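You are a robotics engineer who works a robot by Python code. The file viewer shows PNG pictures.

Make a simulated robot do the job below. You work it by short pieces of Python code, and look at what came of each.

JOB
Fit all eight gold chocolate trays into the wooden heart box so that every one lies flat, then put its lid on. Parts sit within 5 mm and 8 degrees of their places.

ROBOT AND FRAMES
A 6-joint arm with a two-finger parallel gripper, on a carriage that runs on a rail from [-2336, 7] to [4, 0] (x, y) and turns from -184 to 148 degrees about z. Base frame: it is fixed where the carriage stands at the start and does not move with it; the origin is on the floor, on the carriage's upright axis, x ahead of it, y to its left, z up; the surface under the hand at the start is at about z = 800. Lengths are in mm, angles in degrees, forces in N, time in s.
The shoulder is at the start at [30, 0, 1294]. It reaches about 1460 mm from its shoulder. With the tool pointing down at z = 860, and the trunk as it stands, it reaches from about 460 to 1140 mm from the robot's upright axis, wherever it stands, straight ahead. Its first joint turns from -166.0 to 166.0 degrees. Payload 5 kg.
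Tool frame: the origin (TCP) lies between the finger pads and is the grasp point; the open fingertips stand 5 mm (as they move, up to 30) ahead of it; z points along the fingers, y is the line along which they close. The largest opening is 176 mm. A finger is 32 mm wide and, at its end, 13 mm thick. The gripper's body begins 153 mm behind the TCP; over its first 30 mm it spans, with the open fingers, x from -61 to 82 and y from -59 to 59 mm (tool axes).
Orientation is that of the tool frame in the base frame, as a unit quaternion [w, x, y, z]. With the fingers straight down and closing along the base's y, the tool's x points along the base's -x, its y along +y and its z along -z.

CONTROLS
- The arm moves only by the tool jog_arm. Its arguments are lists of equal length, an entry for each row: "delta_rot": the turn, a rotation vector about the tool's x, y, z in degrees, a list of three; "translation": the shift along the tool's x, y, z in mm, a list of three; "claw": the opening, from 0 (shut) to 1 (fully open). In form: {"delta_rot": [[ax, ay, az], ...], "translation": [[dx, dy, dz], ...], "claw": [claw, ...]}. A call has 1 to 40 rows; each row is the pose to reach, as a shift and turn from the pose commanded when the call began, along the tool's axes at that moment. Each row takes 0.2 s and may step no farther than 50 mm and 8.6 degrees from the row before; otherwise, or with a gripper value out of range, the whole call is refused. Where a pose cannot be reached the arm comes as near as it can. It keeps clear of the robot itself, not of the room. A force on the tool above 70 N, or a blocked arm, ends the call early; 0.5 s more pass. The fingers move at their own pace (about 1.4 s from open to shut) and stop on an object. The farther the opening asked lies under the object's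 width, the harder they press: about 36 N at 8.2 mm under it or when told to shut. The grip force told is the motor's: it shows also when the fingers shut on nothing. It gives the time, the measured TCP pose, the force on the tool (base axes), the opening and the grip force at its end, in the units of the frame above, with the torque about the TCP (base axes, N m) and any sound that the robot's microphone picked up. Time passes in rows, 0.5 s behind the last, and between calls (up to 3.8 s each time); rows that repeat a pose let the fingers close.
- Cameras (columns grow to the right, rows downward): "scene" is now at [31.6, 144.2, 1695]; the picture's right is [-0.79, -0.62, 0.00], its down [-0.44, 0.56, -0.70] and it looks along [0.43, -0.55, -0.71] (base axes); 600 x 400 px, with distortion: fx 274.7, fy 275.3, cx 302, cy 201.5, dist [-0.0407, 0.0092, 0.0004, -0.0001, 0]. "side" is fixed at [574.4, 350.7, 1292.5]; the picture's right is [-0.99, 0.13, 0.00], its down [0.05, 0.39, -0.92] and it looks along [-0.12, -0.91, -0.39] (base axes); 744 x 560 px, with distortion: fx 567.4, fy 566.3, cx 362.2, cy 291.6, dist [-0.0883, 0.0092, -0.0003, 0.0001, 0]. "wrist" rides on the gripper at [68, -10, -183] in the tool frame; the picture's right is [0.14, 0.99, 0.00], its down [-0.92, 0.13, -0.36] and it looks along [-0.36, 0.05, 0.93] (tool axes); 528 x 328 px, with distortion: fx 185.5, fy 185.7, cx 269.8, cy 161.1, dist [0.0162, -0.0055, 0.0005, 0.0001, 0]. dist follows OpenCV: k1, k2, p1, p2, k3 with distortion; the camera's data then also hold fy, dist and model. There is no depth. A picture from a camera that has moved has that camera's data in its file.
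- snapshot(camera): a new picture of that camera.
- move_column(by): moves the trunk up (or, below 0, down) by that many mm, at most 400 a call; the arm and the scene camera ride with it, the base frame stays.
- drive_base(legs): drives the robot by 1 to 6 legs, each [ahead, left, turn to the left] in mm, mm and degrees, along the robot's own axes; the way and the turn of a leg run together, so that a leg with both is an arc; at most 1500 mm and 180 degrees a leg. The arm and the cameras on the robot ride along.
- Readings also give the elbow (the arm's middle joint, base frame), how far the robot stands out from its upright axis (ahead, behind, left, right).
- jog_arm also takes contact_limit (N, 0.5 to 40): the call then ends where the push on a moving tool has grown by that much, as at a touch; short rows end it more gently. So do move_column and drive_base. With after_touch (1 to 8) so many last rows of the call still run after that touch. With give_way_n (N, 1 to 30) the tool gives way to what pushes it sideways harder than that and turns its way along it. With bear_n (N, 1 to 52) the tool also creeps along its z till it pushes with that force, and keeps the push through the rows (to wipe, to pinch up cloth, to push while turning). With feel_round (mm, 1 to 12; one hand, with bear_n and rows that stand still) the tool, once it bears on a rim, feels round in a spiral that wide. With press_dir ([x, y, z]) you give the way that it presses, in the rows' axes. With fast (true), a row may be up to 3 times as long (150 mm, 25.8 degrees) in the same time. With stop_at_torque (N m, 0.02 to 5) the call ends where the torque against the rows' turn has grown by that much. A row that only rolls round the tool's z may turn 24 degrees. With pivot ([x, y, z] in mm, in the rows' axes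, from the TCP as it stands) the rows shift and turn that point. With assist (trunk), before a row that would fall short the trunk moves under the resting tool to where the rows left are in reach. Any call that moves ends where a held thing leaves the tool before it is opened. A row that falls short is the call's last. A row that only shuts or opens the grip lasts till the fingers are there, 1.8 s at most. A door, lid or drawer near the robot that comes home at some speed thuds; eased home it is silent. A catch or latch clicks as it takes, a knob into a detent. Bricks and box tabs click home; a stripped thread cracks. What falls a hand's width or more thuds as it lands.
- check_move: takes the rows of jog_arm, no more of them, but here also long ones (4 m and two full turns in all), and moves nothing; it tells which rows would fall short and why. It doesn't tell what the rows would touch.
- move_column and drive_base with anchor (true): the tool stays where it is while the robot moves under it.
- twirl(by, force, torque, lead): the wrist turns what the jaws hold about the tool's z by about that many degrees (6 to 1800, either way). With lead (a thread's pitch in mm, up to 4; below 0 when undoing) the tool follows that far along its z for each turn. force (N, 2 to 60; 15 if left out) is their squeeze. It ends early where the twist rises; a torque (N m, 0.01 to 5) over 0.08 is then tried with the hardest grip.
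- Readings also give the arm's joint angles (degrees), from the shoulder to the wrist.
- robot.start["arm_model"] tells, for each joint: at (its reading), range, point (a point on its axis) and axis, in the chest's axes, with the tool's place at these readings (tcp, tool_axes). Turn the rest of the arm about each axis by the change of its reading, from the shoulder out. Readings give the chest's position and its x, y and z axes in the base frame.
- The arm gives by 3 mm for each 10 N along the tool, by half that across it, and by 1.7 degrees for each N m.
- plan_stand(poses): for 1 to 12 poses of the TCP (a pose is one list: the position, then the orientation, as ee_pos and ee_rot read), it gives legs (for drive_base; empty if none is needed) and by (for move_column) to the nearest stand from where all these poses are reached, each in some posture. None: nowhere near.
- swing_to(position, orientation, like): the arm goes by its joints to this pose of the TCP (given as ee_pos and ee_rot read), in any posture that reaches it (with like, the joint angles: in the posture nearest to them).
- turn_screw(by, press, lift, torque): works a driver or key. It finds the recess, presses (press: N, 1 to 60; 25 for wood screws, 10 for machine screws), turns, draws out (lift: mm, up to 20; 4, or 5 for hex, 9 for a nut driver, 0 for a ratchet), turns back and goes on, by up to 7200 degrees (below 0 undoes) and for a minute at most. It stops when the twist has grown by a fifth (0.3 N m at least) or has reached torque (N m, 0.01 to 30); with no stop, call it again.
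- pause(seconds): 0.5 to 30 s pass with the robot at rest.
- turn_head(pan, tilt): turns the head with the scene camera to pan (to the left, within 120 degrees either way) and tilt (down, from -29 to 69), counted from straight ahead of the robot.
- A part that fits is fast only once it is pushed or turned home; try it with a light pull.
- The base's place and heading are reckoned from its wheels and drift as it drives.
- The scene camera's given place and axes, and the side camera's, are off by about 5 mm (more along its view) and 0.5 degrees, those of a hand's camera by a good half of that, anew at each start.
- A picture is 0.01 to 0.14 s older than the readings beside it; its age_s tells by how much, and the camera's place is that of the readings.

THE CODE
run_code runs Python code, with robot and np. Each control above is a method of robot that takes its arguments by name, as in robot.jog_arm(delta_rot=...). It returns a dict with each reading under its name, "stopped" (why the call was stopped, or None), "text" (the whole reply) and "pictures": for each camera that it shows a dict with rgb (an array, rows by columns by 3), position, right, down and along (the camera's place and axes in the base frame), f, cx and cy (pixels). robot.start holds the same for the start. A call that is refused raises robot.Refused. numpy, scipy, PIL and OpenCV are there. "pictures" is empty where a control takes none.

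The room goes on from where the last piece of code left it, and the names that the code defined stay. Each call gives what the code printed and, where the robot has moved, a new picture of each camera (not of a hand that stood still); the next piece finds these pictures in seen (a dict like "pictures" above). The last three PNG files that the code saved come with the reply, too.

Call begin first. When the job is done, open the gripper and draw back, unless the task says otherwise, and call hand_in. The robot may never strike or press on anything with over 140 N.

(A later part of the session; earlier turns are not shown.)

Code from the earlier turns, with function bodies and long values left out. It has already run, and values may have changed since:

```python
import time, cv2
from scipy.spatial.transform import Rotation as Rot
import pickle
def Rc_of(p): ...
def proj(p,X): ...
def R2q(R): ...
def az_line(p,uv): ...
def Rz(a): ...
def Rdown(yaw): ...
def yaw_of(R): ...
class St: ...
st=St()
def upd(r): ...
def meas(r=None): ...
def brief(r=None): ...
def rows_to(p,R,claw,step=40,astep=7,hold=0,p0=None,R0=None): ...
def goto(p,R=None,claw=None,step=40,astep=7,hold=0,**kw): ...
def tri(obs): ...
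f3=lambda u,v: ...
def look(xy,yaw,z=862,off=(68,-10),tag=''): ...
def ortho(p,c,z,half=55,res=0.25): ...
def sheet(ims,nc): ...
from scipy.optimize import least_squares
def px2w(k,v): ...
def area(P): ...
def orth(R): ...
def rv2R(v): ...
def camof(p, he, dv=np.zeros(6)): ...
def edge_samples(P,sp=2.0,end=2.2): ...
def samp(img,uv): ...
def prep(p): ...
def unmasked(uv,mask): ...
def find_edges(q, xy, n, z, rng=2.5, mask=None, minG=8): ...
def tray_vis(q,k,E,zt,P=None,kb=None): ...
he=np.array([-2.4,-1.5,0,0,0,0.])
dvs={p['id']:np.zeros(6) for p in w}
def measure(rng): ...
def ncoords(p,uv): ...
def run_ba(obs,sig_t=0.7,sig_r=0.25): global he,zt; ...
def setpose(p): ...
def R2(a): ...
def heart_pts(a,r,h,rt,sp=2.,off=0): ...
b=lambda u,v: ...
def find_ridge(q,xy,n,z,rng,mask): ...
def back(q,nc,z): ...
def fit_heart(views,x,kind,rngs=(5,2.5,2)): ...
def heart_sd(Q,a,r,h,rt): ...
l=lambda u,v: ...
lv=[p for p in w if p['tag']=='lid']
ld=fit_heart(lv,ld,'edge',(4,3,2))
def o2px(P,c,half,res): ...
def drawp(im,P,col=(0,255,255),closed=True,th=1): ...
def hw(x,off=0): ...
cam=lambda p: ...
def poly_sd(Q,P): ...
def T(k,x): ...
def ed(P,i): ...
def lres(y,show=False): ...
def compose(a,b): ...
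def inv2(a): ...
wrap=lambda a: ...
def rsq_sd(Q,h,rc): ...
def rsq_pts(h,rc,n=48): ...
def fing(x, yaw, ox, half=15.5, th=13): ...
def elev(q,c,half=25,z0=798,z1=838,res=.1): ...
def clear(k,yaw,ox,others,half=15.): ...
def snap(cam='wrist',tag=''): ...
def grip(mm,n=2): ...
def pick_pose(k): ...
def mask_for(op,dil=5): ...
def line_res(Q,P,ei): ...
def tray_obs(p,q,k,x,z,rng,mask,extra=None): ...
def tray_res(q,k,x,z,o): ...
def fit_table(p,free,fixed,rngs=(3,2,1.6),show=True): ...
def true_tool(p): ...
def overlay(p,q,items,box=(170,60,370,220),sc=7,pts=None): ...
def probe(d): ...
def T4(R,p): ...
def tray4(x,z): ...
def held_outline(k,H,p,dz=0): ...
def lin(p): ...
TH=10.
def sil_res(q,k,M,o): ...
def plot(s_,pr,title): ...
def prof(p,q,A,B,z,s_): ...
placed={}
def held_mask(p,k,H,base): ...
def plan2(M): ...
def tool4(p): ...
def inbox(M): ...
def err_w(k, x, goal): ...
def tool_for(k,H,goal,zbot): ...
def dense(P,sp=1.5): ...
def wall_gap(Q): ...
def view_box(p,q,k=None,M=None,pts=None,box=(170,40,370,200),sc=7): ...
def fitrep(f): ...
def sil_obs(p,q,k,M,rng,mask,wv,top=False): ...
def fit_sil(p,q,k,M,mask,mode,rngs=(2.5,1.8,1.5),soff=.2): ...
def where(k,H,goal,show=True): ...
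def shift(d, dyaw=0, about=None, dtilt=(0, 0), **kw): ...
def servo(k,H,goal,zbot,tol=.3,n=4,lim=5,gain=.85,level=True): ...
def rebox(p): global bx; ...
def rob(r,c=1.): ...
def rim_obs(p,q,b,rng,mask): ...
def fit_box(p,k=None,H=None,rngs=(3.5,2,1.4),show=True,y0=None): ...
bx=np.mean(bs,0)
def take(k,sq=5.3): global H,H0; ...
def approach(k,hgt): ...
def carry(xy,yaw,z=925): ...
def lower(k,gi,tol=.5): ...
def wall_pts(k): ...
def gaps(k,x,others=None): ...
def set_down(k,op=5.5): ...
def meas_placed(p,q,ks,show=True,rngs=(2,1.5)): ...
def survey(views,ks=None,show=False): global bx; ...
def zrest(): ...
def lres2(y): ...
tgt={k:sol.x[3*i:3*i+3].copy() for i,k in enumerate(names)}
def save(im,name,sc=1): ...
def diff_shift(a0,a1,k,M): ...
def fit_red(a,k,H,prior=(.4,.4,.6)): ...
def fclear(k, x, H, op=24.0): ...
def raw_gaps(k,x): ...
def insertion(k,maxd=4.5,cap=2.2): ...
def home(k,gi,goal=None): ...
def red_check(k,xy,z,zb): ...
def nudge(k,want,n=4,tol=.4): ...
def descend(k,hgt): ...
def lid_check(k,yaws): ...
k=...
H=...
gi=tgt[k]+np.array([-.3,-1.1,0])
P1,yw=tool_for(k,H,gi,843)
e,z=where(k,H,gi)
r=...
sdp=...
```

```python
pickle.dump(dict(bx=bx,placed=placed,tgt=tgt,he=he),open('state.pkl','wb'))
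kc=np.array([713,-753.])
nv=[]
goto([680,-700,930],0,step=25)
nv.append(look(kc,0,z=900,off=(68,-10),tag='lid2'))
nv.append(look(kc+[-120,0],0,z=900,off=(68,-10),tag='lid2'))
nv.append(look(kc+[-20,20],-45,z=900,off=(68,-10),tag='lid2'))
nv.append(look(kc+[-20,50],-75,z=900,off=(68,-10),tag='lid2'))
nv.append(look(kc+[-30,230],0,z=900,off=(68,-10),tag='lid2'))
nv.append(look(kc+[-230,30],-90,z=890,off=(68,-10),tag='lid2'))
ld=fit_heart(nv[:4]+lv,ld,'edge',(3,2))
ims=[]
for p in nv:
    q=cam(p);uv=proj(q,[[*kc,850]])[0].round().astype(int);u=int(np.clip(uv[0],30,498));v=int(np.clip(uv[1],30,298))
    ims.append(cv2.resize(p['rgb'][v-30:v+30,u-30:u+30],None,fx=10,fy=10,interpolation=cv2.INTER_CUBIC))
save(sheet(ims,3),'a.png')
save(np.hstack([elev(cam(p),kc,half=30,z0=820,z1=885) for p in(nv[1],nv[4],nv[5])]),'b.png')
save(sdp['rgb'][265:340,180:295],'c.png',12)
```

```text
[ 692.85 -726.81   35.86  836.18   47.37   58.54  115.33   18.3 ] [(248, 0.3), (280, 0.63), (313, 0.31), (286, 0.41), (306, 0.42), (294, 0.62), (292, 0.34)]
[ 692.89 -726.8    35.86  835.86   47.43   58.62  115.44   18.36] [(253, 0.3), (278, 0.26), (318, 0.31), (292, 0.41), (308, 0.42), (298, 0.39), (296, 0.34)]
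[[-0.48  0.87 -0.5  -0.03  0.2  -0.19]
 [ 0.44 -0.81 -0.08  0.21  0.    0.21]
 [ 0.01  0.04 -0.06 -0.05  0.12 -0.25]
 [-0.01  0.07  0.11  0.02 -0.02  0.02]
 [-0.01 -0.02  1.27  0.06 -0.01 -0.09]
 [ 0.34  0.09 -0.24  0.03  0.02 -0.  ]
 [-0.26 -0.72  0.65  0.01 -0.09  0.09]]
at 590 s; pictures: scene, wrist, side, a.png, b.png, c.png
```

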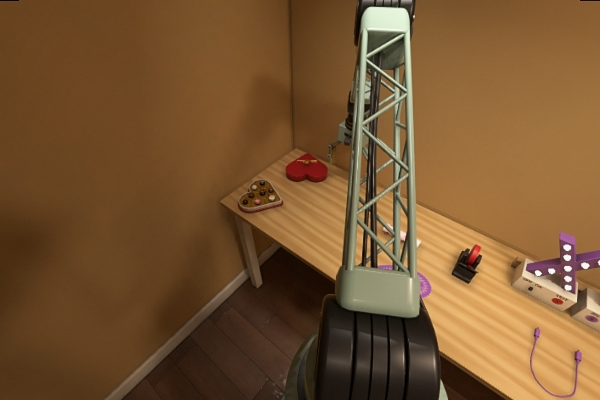

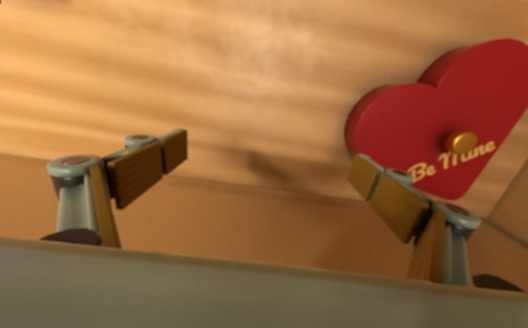

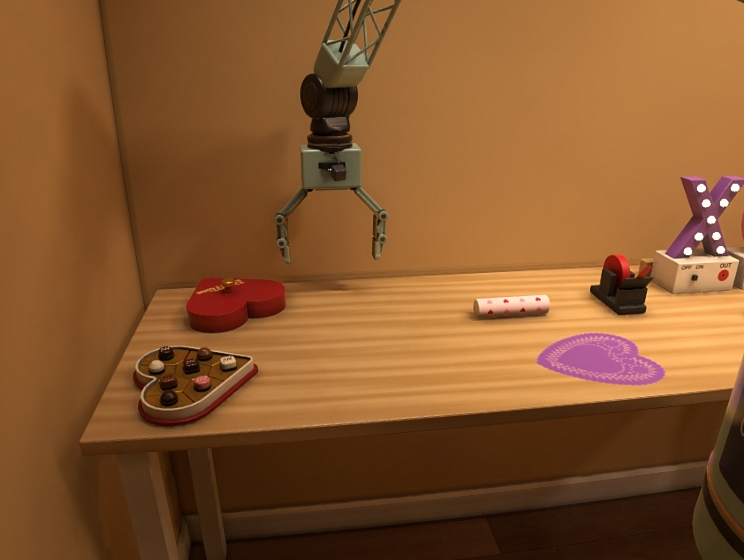

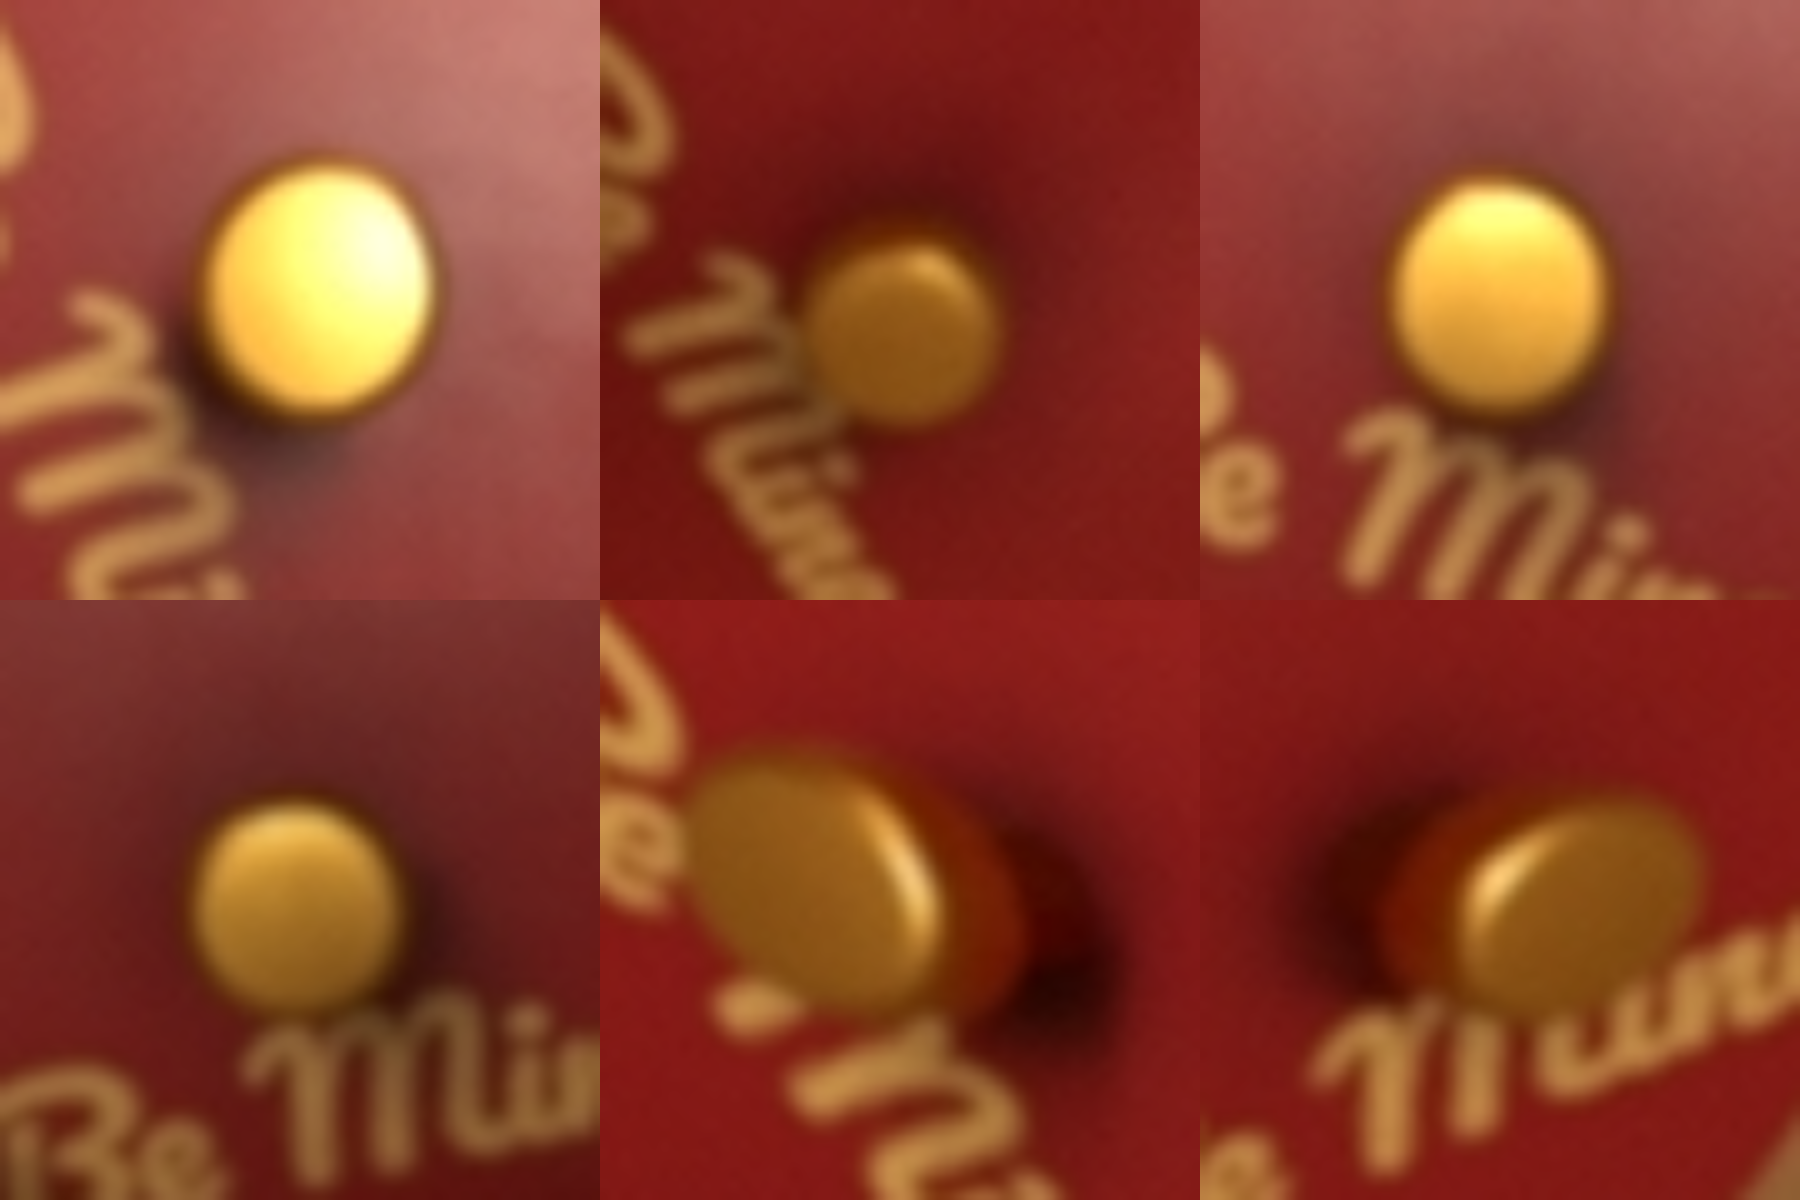

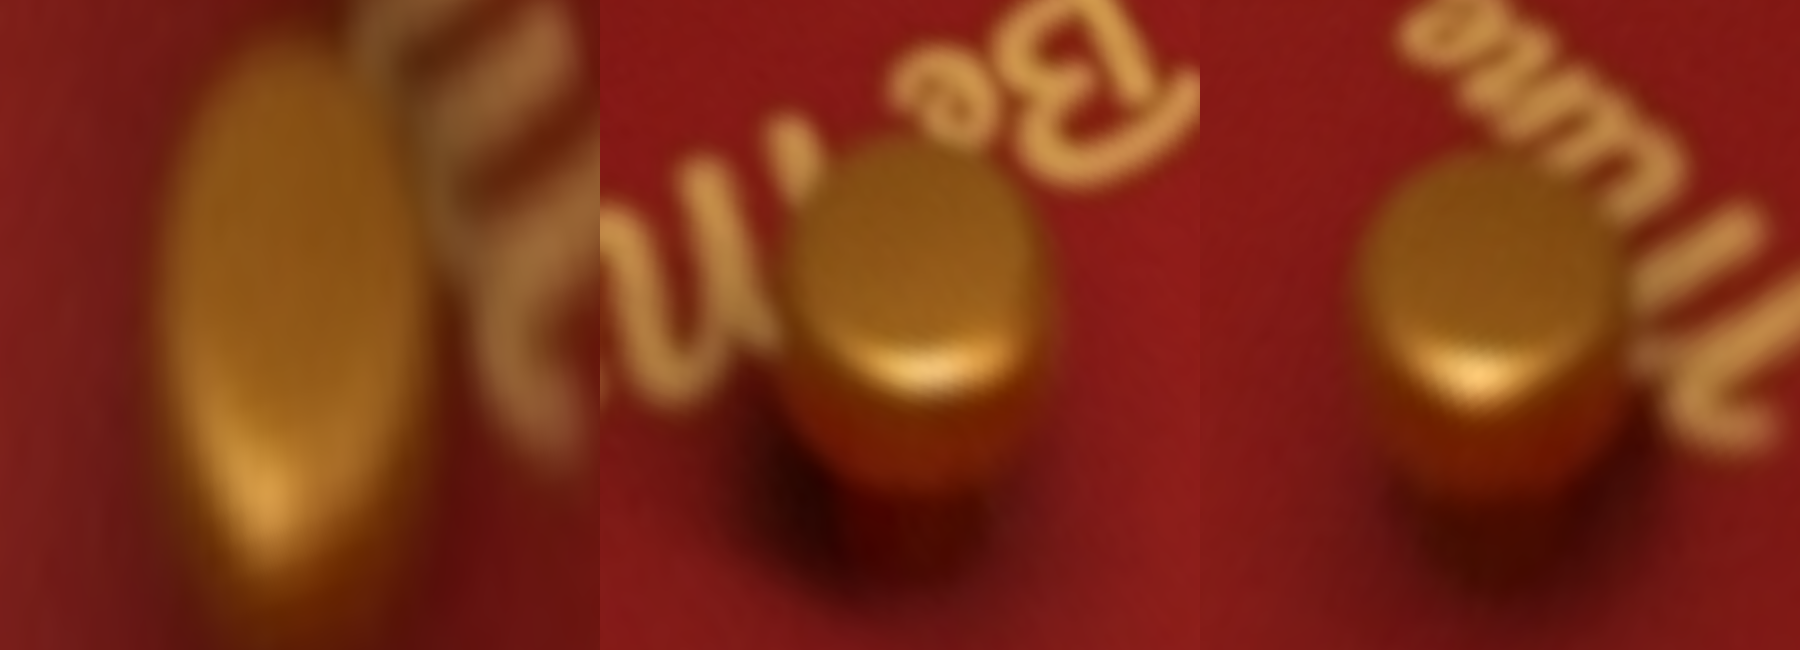

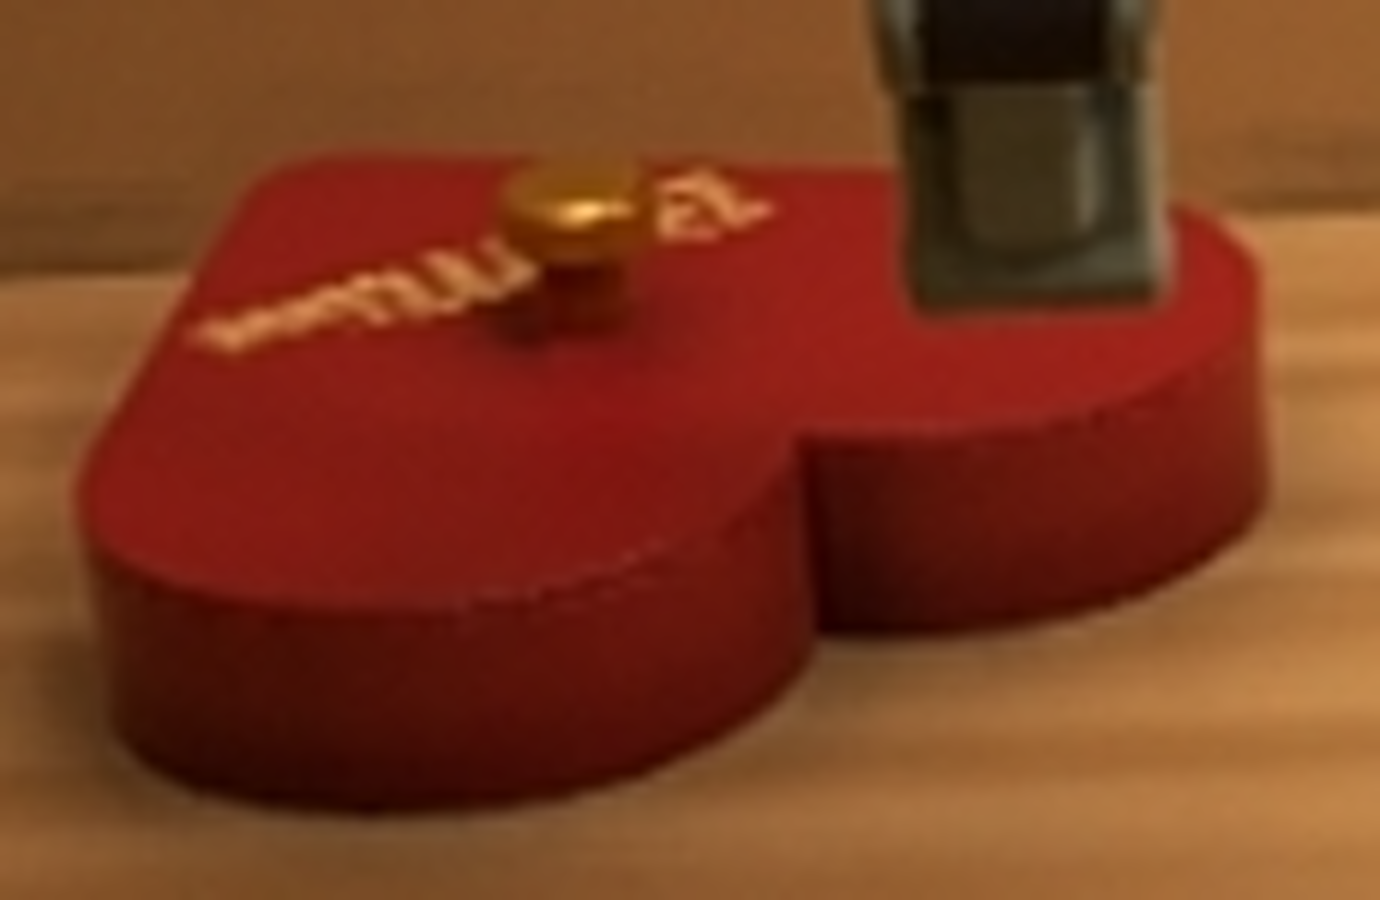

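```python
Q=[]
for p in(nv[0],nv[2]):
    q=cam(p);P,N=rsq_pts(13,13);uv,G,ok,_=find_edges(q,P+[711.5,-752.5],N,856,3);Q.append(back(q,ncoords(p,uv[ok]),856))
    sol=least_squares(lambda y:np.linalg.norm(Q[-1]-y[:2],axis=1)-y[2],[711.5,-752.5,13],loss='soft_l1',f_scale=.3);print(sol.x,(sol.x[:2]-ld[:2])@R2(ld[2]))
Hp=heart_pts(*ld[4:],sp=1)[0];cr=Hp[:,0]*np.roll(Hp[:,1],-1)-Hp[:,1]*np.roll(Hp[:,0],-1);print('centroid',((Hp[:,1]+np.roll(Hp[:,1],-1))*cr).sum()/(3*cr.sum()),Hp[:,1].mean())
# reference views at the place pose of the lid, box still open
kl=np.array([0,(((sol.x[:2]-ld[:2])@R2(ld[2]))[1])]);kp=bx[:2]+R2(bx[2])@kl;print('knob place',kp)
grip(35,3);goto([*kp,930],bx[2],step=25)
refs=[]
for z in(912,898,884,876):
    goto([*kp,z],bx[2],step=8,hold=3);a=snap(tag='ref');q,uv=fit_box(a);refs.append(a)
goto([*kp,930],step=15)
ZT=800.
def table_edges(p,q,L,rng,mask):
    out=[]
    for j in(0,1):
        if j==0: t=np.arange(640,872,3.);xy=np.c_[t,L[0]+L[1]*(t-800)];n=np.tile([0,1.],(len(t),1))
        else: t=np.arange(-640,-325,3.);xy=np.c_[L[2]+L[3]*(t+450),t];n=np.tile([1.,0],(len(t),1))
        uv,G,ok,_=find_edges(q,xy,n,ZT,rng,mask,2.5);out.append(uv[ok])
    return out
def tres(q,ncs,L):
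    A=back(q,ncs[0],ZT);B=back(q,ncs[1],ZT);return A[:,1]-L[0]-L[1]*(A[:,0]-800),B[:,0]-L[2]-L[3]*(B[:,1]+450)
im=ortho(cam(refs[1]),np.array([780,-450.]),ZT,half=200,res=.4);save(im,'a.png');save(refs[1]['rgb'],'b.png',3)
```

```text
[ 711.0743107  -751.64245565   12.13856288] [  0.19140359 -30.78681609]
[ 711.66506744 -752.36936518   12.21672726] [  0.24440266 -31.72200702]
centroid -20.931143858196386 -21.579282786964747
knob place [ 745.08423224 -458.49849072]
  box fit dv [ 0.59 -1.59 -0.79 -0.01 -0.    0.02] n 172 / 172 rms 0.16
  box fit dv [ 0.35 -0.46 -0.64 -0.01 -0.    0.03] n 183 / 183 rms 0.17
  box fit dv [ 1.15 -0.97 -0.81 -0.01  0.    0.11] n 187 / 187 rms 0.15
  box fit dv [ 0.14 -0.96 -0.37 -0.02 -0.01  0.06] n 188 / 188 rms 0.16
at 601 s; pictures: scene, wrist, side, a.png, b.png
```

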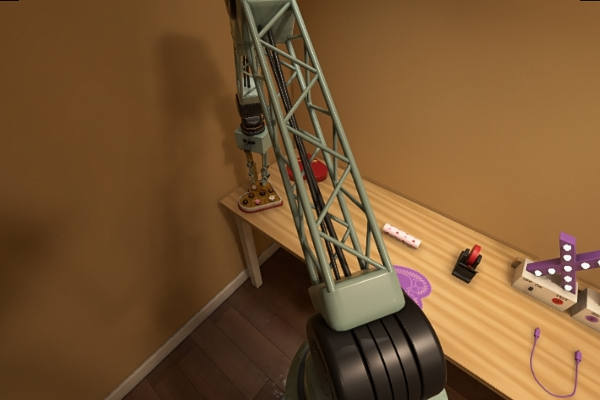

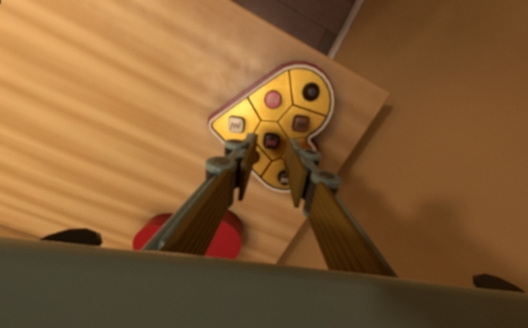

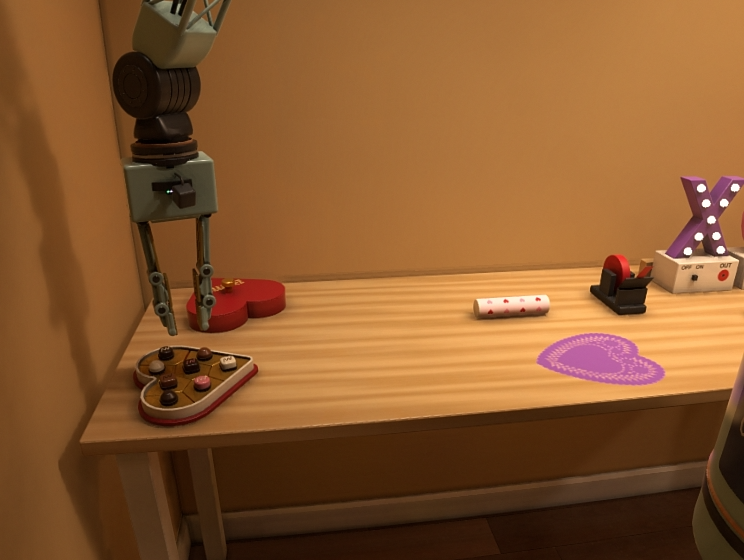

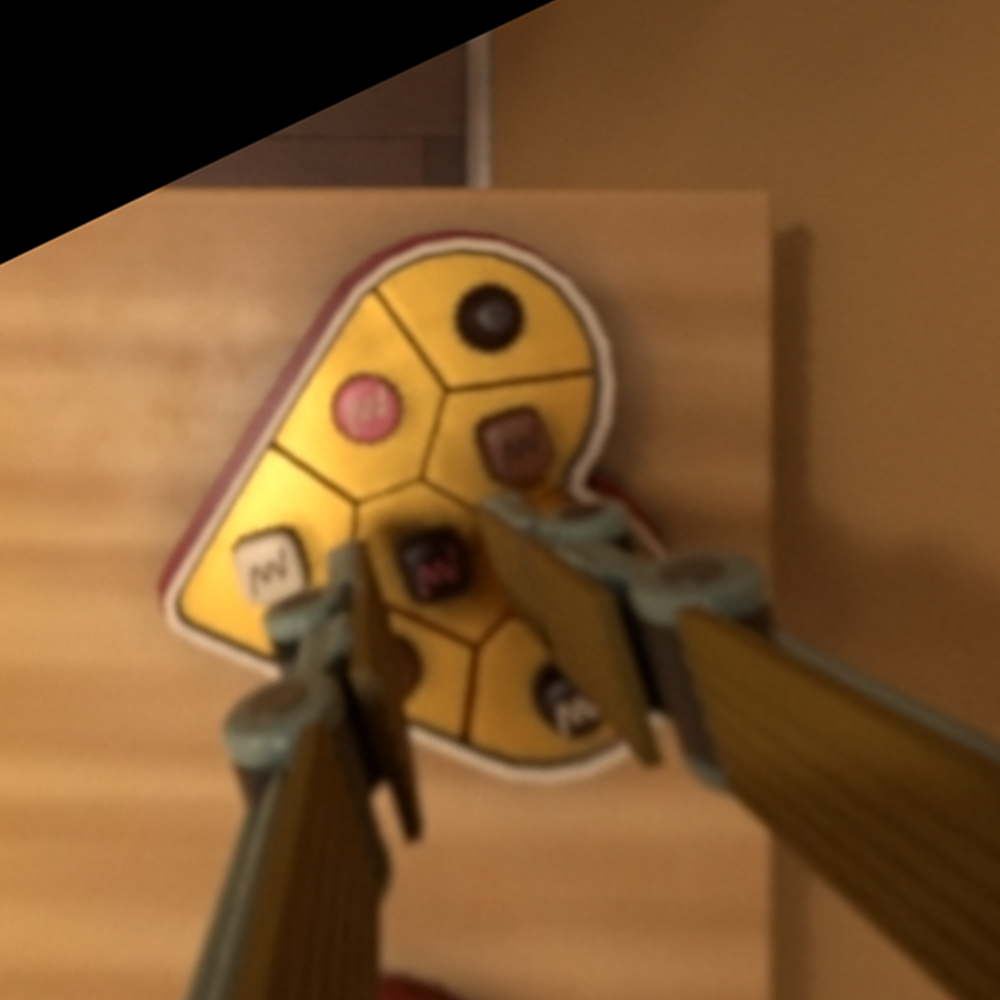

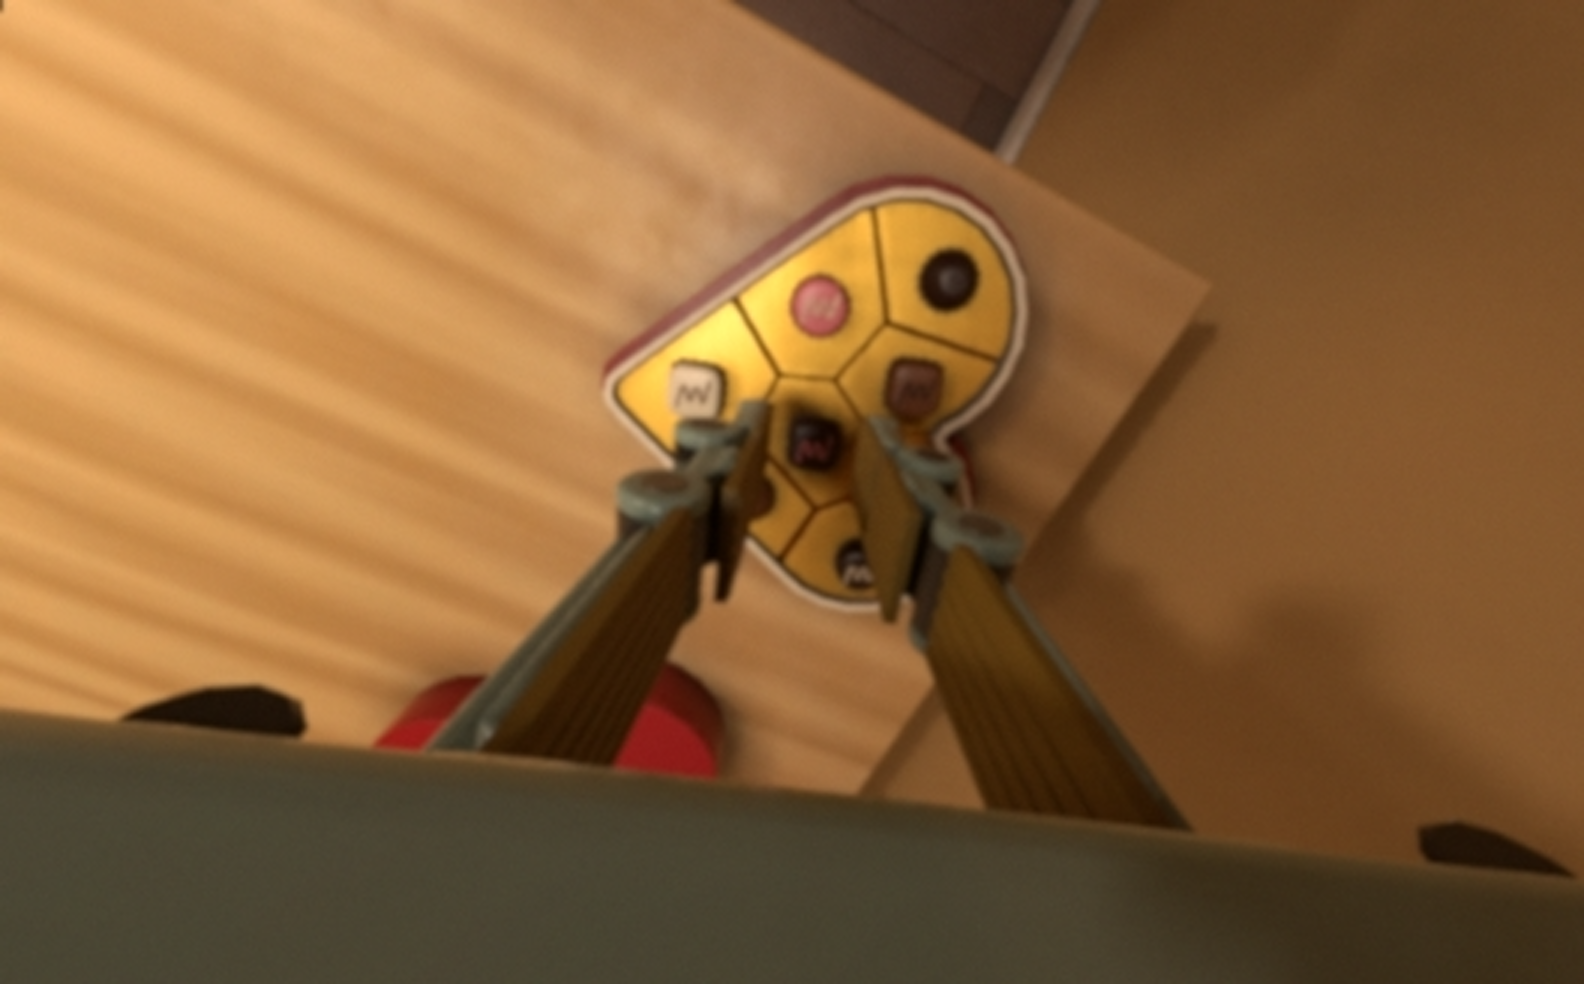

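```python
L=np.array([-325.2,0,888.4,0])
for it in range(2):
    OB=[]
    for a in refs:
        q=cam(a);E=table_edges(a,q,L,2,mask_for(a['opening'],9));OB.append((q,[ncoords(a,u) for u in E]))
    L=least_squares(lambda L:np.concatenate([np.concatenate(tres(q,n,L)) for q,n in OB]),L,loss='soft_l1',f_scale=.3).x
print(L.round(4),[[(len(e),round(e.mean(),2),round(e.std(),2)) for e in tres(q,n,L)] for q,n in OB])
def fit_edges(p,mask,rngs=(2.5,1.8)):
    prep(p);y=np.zeros(6)
    for rng in rngs:
        E=table_edges(p,camof(p,he,y),L,rng,mask);ncs=[ncoords(p,u) for u in E]
        y=least_squares(lambda y:np.r_[rob(np.concatenate(tres(camof(p,he,y),ncs,L))/.4),(y-[.4,-.7,-.5,0,0,0])/[1.5,1.5,.35,.06,.06,.15]*2.5],y).x
    return y,[len(u) for u in E],np.vstack(E)
for a in refs:
    y,n,_=fit_edges(a,mask_for(a['opening'],9));print(y.round(2),dvs[a['id']].round(2),n)
kl=np.array([0,-31.3]);kw=ld[:2]+R2(ld[2])@kl;print(kw)
def lid_obs(p,q,M,rng,mask):
    P,N=heart_pts(*ld[4:]);keep=~((abs(P[:,0])<5)&(P[:,1]>0));P=P[keep];N=N[keep]
    W=np.c_[P,0*P[:,0]]@M[:3,:3].T+M[:3,3];Nw=N@M[:2,:2].T
    uv,G,ok,_=find_edges(q,W[:,:2],Nw,W[:,2],rng,mask);ok&=((q['position'][:2]-W[:,:2])*Nw).sum(1)<-3
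    return uv[ok]
def lid_res(q,M,nc):
    Mi=np.linalg.inv(M);C=Mi[:3,:3]@q['position']+Mi[:3,3];d=nc@Rc_of(q).T@Mi[:3,:3].T
    return heart_sd(C[:2]+d[:,:2]*((0-C[2])/d[:,2])[:,None],*ld[4:])
def fit_lid(p,M,sig=(3,3,.4,.1,.1,2),rngs=(3,2,1.6)):
    # lid frame relative to the camera as read (no pose correction); y: shift and turn about the knob
    q=camof(p,he);prep(p);q['sp']=p['sp'];mask=mask_for(p['opening'],9);K=T4(np.eye(3),[*kl,17]);Mx=lambda y:M@K@T4(rv2R(y[3:]),y[:3])@np.linalg.inv(K);y=np.zeros(6)
    for rng in rngs:
        uv=lid_obs(p,q,Mx(y),rng,mask);nc=ncoords(p,uv)
        y=least_squares(lambda y:np.r_[rob(lid_res(q,Mx(y),nc)/.4),y/sig*2.5],y).x
    e=lid_res(q,Mx(y),nc);print('  lid fit',y.round(2),'n',len(e),'rms %.2f'%e.std());return Mx(y),uv,q
ML=tray4(ld[:3],ld[3]);yw=ld[2]
goto([730,-600,930],-20,claw=38/176,step=25);goto([*kw,930],yw,step=25);goto([*kw,897],yw,step=10,hold=3)
def lid_err():
    a=snap(tag='lidpre');M,uv,q=fit_lid(a,ML);Hh=np.linalg.inv(T4(a['Rt'],a['pt']))@M;kt=Hh@[*kl,17,1];print('  knob in tool',kt[:3].round(2),'lid top at tool z %.1f'%Hh[2,3]);st.a,st.q,st.uv,st.Ml=a,q,uv,M;return Hh,kt
for z in(None,873.5,None):
    Hh,kt=lid_err();d_=st.cR@[kt[0],kt[1]+.2,0];r=goto(st.cp+[d_[0]*.9,d_[1]*.9,0 if z is None else z-st.cp[2]],step=5,hold=2,contact_limit=4)
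    if r['stopped']: print(r['stopped']);break
Hh,kt=lid_err();brief()
W=np.c_[heart_pts(*ld[4:])[0],np.zeros(len(heart_pts(*ld[4:])[0]))]@st.Ml[:3,:3].T+st.Ml[:3,3]
save(overlay(st.a,st.q,[(W[:,:2],W[:,2],(0,255,255))],(160,30,400,240),5,st.uv),'a.png')
```

```text
[-325.9889   -0.0059  888.3027    0.001 ] [[(76, -0.06, 0.33), (65, 0.05, 0.39)], [(73, 0.06, 0.27), (65, -0.1, 0.35)], [(69, -0.04, 0.29), (72, -0.04, 0.39)], [(67, 0.08, 0.25), (72, -0.11, 0.36)]]
[ 0.32 -1.56 -0.52 -0.01  0.    0.  ] [ 0.59 -1.59 -0.79 -0.01 -0.    0.02] [77, 65]
[ 0.31 -0.56 -0.5  -0.01  0.    0.06] [ 0.35 -0.46 -0.64 -0.01 -0.    0.03] [73, 64]
[ 0.91 -1.01 -0.49 -0.01 -0.    0.09] [ 1.15 -0.97 -0.81 -0.01  0.    0.11] [69, 72]
[ 0.31 -1.02 -0.51 -0.01  0.    0.06] [ 0.14 -0.96 -0.37 -0.02 -0.01  0.06] [67, 72]
[ 711.21978683 -752.17049899]
  lid fit [ 0.37 -0.11  0.3  -0.01  0.03  0.02] n 222 rms 0.45
  knob in tool [ 0.94 -0.62 43.29] lid top at tool z 60.1
  lid fit [-1.22  0.55  0.41 -0.01  0.03 -0.01] n 221 rms 0.46
  knob in tool [-0.05  0.31 43.51] lid top at tool z 60.4
  lid fit [ 0.07  0.02  0.2  -0.    0.03 -0.02] n 220 rms 0.34
  knob in tool [ 0.95  0.55 21.06] lid top at tool z 38.0
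  lid fit [-0.54 -0.17  0.46 -0.01  0.03 -0.02] n 225 rms 0.39
  knob in tool [-0.12 -0.44 20.24] lid top at tool z 37.1
pos [ 710.5 -751.7  874. ] yaw 35.89 tilt 0.32 F [0.4, -0.3, -0.8] M [0.02, 0.01, -0.04] open 37.6 grip 0.1 stop None
at 610 s; pictures: scene, wrist, side, a.png
```

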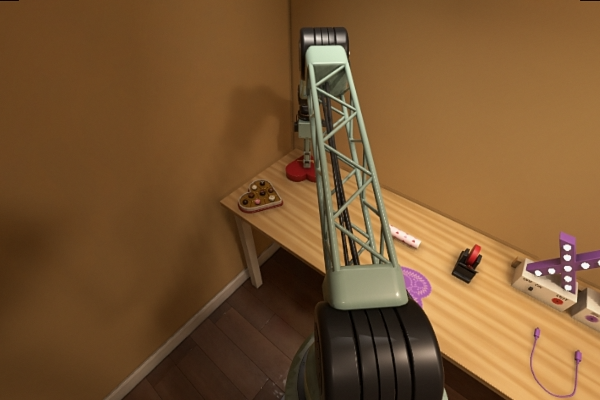

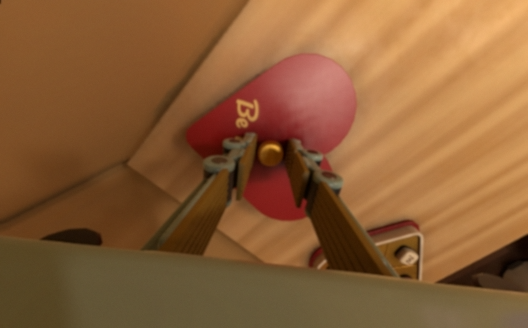

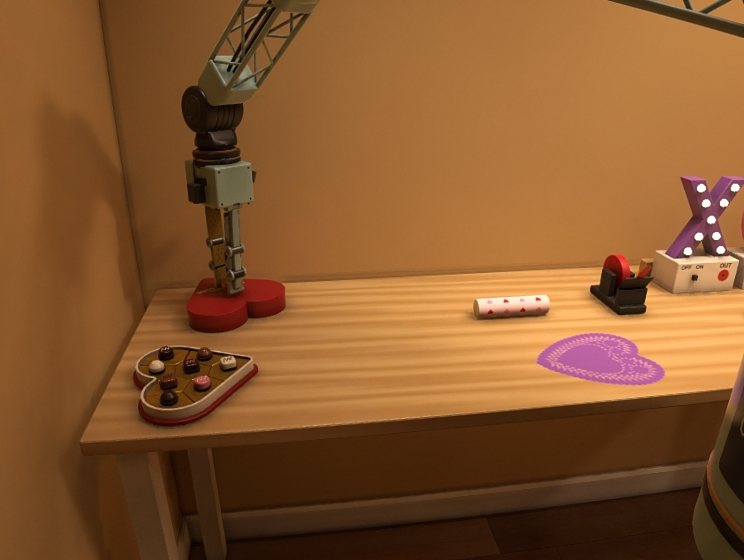

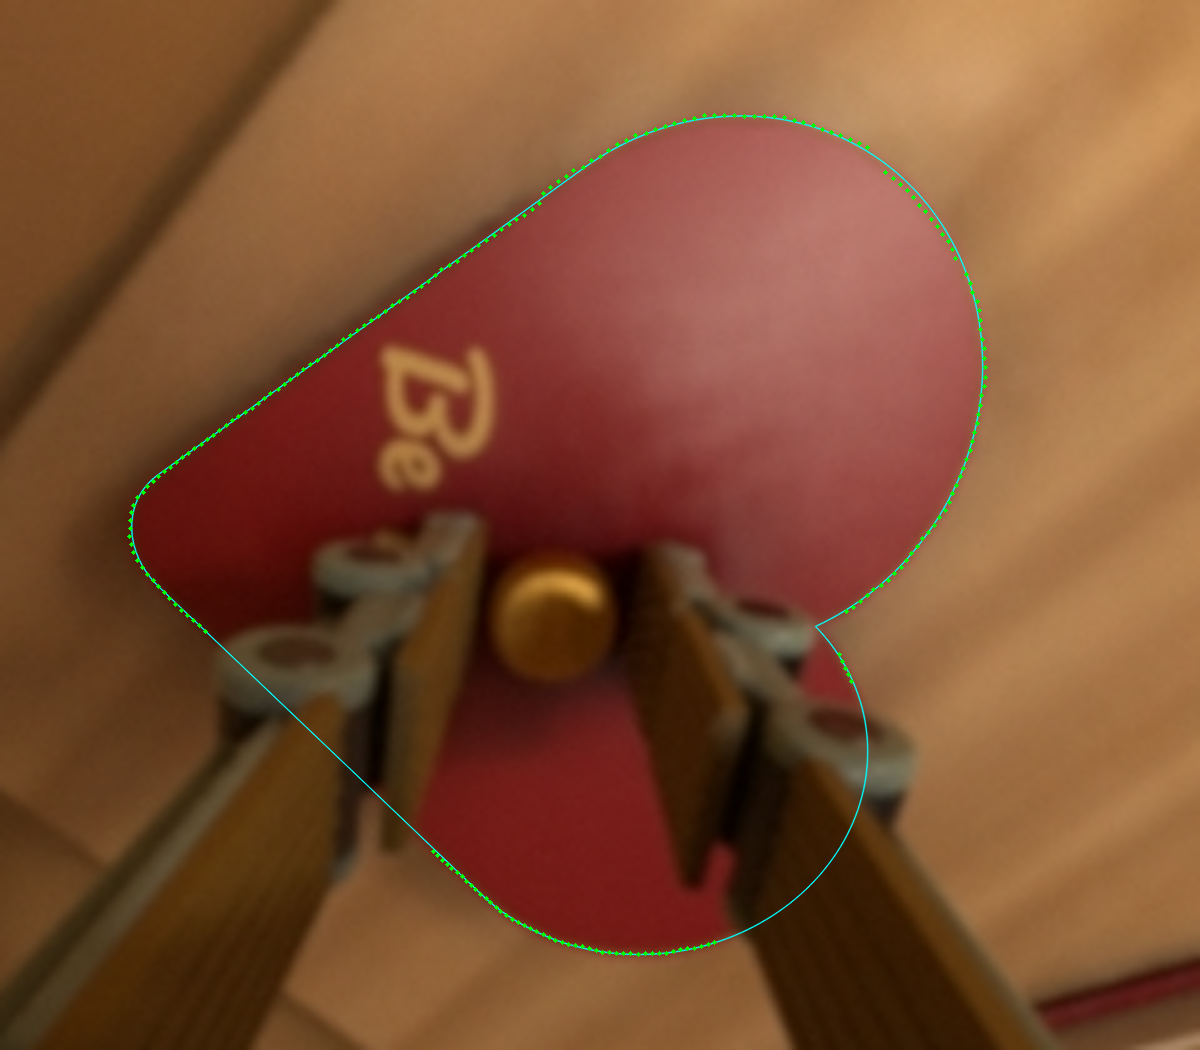

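```python
for mm in(32,28,24): r=grip(mm,3);brief()
r=grip(r['opening']-8,4);brief()
a=snap(tag='lidgrip');Mg,uv,q=fit_lid(a,ML,sig=(3,3,.4,.3,.3,2));HL0=np.linalg.inv(T4(a['Rt'],a['pt']))@Mg
goto(st.cp+[0,0,10],step=2.5,hold=3);print(st.last['mean force']);brief()
goto(st.cp+[0,0,50],step=8,hold=3);print(st.last['mean force'],st.last['moment'])
def lid_in_hand(Hs,sig=(1,1,.5,2,2,1)):
    a=snap(tag='lidheld');Tt=T4(a['Rt'],a['pt']);M,uv,q=fit_lid(a,Tt@Hs,sig=sig);st.a,st.q,st.uv,st.Ml=a,q,uv,M;return np.linalg.inv(Tt)@M
HL=lid_in_hand(HL0)
HP=np.c_[heart_pts(*ld[4:])[0],np.zeros(len(heart_pts(*ld[4:])[0]))]
W=HP@st.Ml[:3,:3].T+st.Ml[:3,3];sdp=snap('side')
save(np.hstack([overlay(st.a,st.q,[(W[:,:2],W[:,2],(0,255,255))],(160,30,400,240),4,st.uv),cv2.resize(sdp['rgb'][220:340,170:300],None,fx=7,fy=7,interpolation=cv2.INTER_CUBIC)]),'a.png')
```

```text
pos [ 710.5 -751.6  874. ] yaw 35.89 tilt 0.32 F [-0.1, 0.5, -0.4] M [0.0, -0.01, -0.02] open 32.4 grip 0.1 stop None
pos [ 710.5 -751.6  874. ] yaw 35.89 tilt 0.32 F [0.2, 1.1, 0.7] M [0.0, 0.01, 0.0] open 28.2 grip 0.1 stop None
pos [ 710.4 -751.6  873.9] yaw 35.89 tilt 0.32 F [0.5, 0.5, -0.5] M [0.01, 0.0, 0.01] open 27.6 grip 11.2 stop None
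pos [ 710.4 -751.6  873.9] yaw 35.89 tilt 0.32 F [0.7, 0.4, -0.2] M [0.03, -0.01, 0.0] open 27.6 grip 26.3 stop None
  lid fit [-0.47  0.51  0.51 -0.01  0.09 -0.05] n 223 rms 0.38
[-0.12, -0.14, -1.27]
pos [ 709.4 -751.6  883.6] yaw 35.89 tilt 0.32 F [-0.8, 0.5, -1.3] M [-0.01, 0.01, 0.03] open 27.6 grip 27.2 stop None
[0.11, 0.32, -0.81] [-0.03, 0.02, 0.0]
  lid fit [ 0.2  -0.3   0.28  0.26  0.29  0.09] n 230 rms 0.23
at 618 s; pictures: scene, wrist, side, a.png
```

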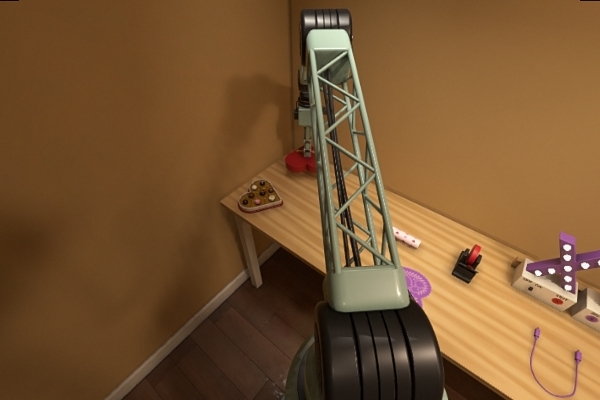

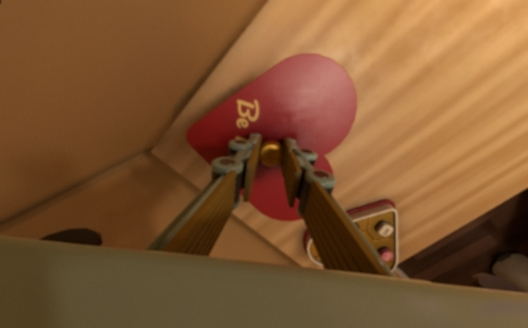

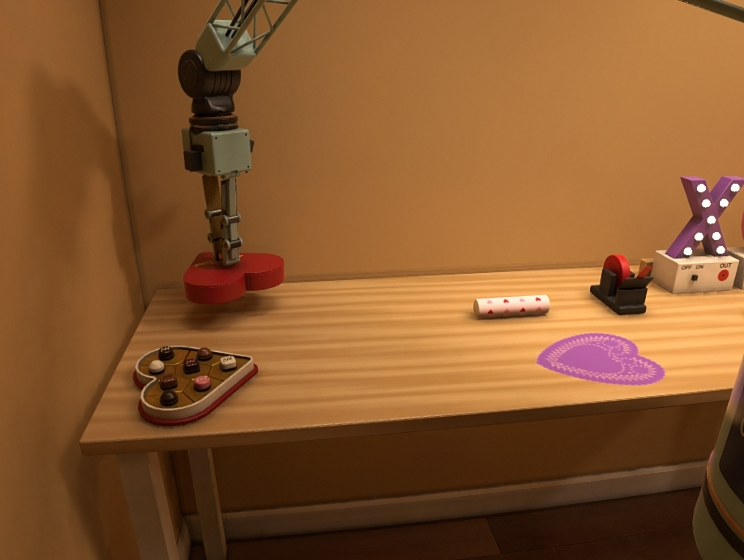

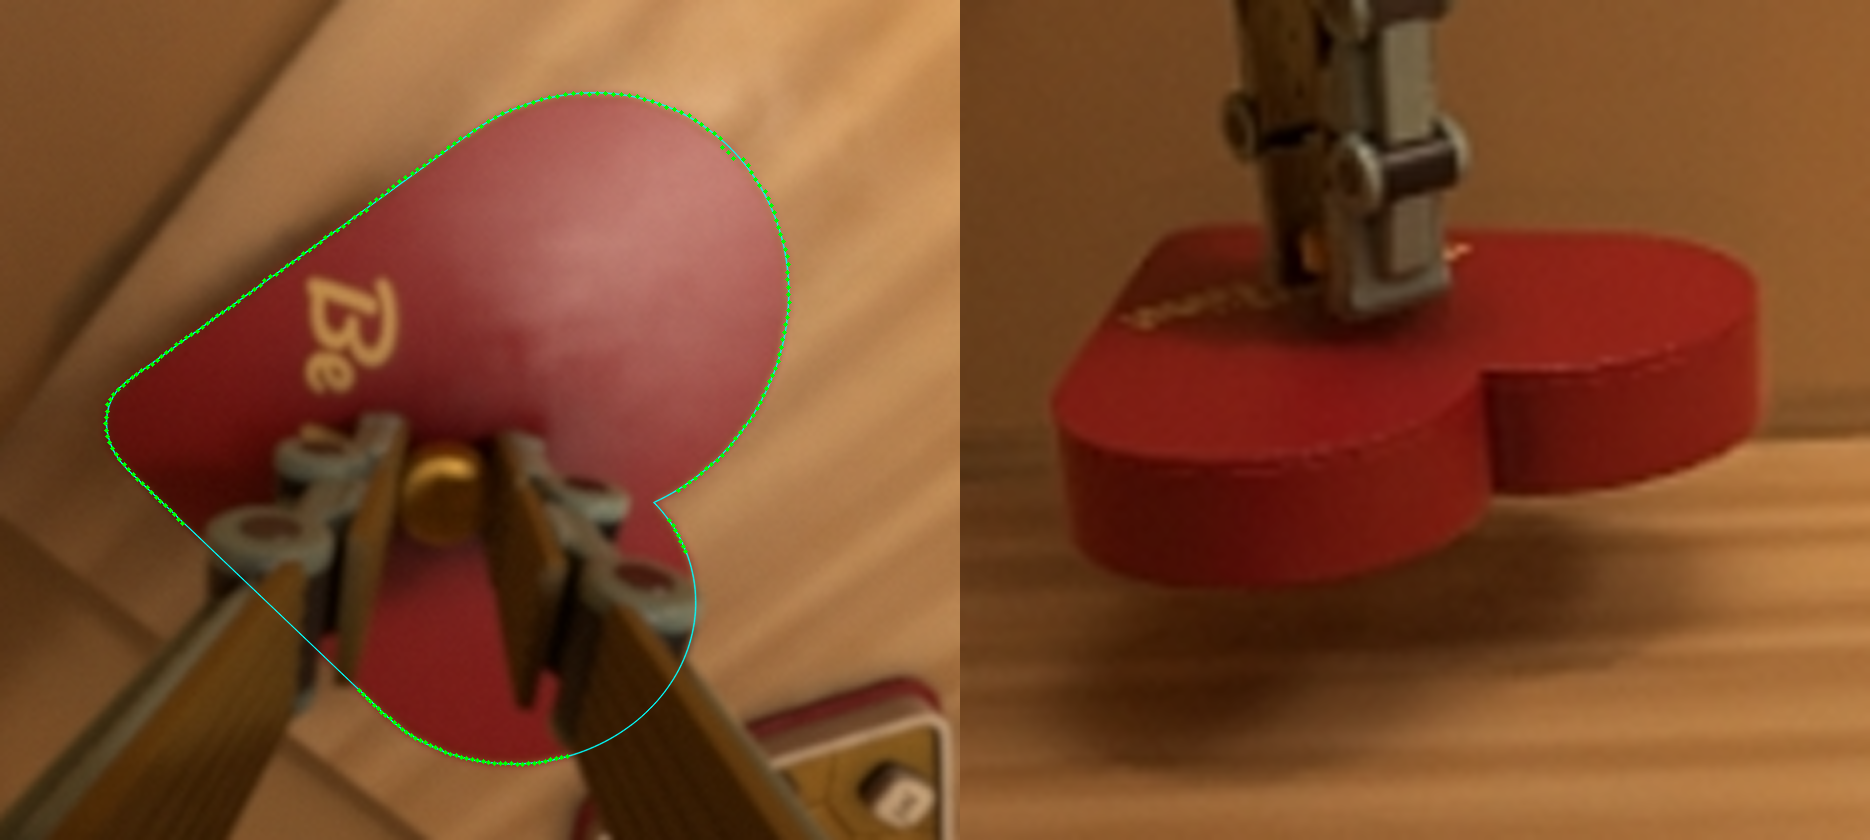

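```python
LH=ld[3]-800.
HL=HL@T4(rv2R([-.13,-.15,0]),[0,0,0])
goto([730,-600,935],-18,step=15,astep=4);goto([*kp,935],bx[2],step=15,astep=4,hold=3)
HL2=lid_in_hand(HL,sig=(1,1,.3,.4,.4,1))
def lid_mask(p):
    m=np.zeros((328,528),np.uint8);M=T4(p['Rt'],p['pt'])@HL;q=camof(p,he)
    for dz in(0,-12,-24,-LH): cv2.fillPoly(m,[np.round(proj(q,(HP+[0,0,dz])@M[:3,:3].T+M[:3,3])).astype(np.int32)],1)
    return (cv2.dilate(m,np.ones((11,11),np.uint8))>0)|mask_for(p['opening'],9)
def lid_where():
    a=snap(tag='lidservo');y,n,uv=fit_edges(a,lid_mask(a));dvs[a['id']]=y;M=tool4(a)@HL
    c=(M@[0,-31.3,-LH,1])[:3];goal=bx[:2]+R2(bx[2])@[0,-31.1];e=np.r_[c[:2]-goal,wrap(plan2(M)[2]-bx[2])]
    st.tl=Rot.from_matrix(M[:3,:3]@Rz(plan2(M)[2]).T).as_rotvec(degrees=True);st.a,st.uv,st.M,st.c=a,uv,M,c
    print('  lid err',e.round(2),'bottom %.1f'%c[2],'tilt',st.tl[:2].round(2),'dv',y[[0,1,5]].round(1),n,'F',st.last.get('mean force'),'M',st.last['moment']);return e,c[2]
def lid_servo(z,tol=.5,n=4):
    for i in range(n+1):
        e,zz=lid_where()
        if (np.linalg.norm(e[:2])<tol and abs(e[2])<.25 and abs(zz-z)<1.1 and np.linalg.norm(st.tl[:2])<.35) or i==n: return True
        r=shift([-e[0]*.75,-e[1]*.75,z-zz if abs(z-zz)>.8 else 0],-e[2]*.8 if abs(e[2])>.12 else 0,about=st.cp+st.cR@(HL@[0,-31.3,-LH,1])[:3],dtilt=-st.tl[:2]*.7 if np.linalg.norm(st.tl[:2])>.25 else (0,0),step=3,contact_limit=3)
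        if r['stopped']: print('STOP');lid_where();return False
HL=HL2
lid_servo(842,tol=1,n=2) and lid_servo(828,n=5)
sdp=snap('side');q=cam(st.a);W=HP@st.M[:3,:3].T+st.M[:3,3]
save(np.hstack([overlay(st.a,q,[(W[:,:2],W[:,2],(0,255,255))],(170,0,430,230),4,st.uv),cv2.resize(sdp['rgb'][315:430,125:265],None,fx=8,fy=8,interpolation=cv2.INTER_CUBIC)]),'a.png')
```

```text
lid fit [ 0.14 -0.32 -0.22  0.17  0.13  0.08] n 229 rms 0.25
  lid err [-0.74 -1.67  0.14] bottom 861.6 tilt [ 0.64 -0.84] dv [ 0.5 -0.3  0.1] [49, 56] F [0.35, 0.12, -1.49] M [0.0, 0.0, 0.01]
  lid err [0.11 0.11 0.15] bottom 840.9 tilt [0.07 0.14] dv [ 1.1 -1.2  0.1] [56, 64] F [-0.02, 0.18, -1.29] M [-0.03, 0.03, 0.0]
  lid err [0.08 0.14 0.15] bottom 840.9 tilt [0.07 0.14] dv [ 1.  -1.2  0.1] [56, 64] F [-0.02, 0.18, -1.29] M [-0.03, 0.03, 0.0]
  lid err [ 0.16 -0.19  0.16] bottom 828.5 tilt [0.09 0.11] dv [ 0.6 -0.7  0. ] [58, 65] F [-0.56, 0.1, -1.42] M [0.0, -0.01, 0.0]
at 629 s; pictures: scene, wrist, side, a.png
```

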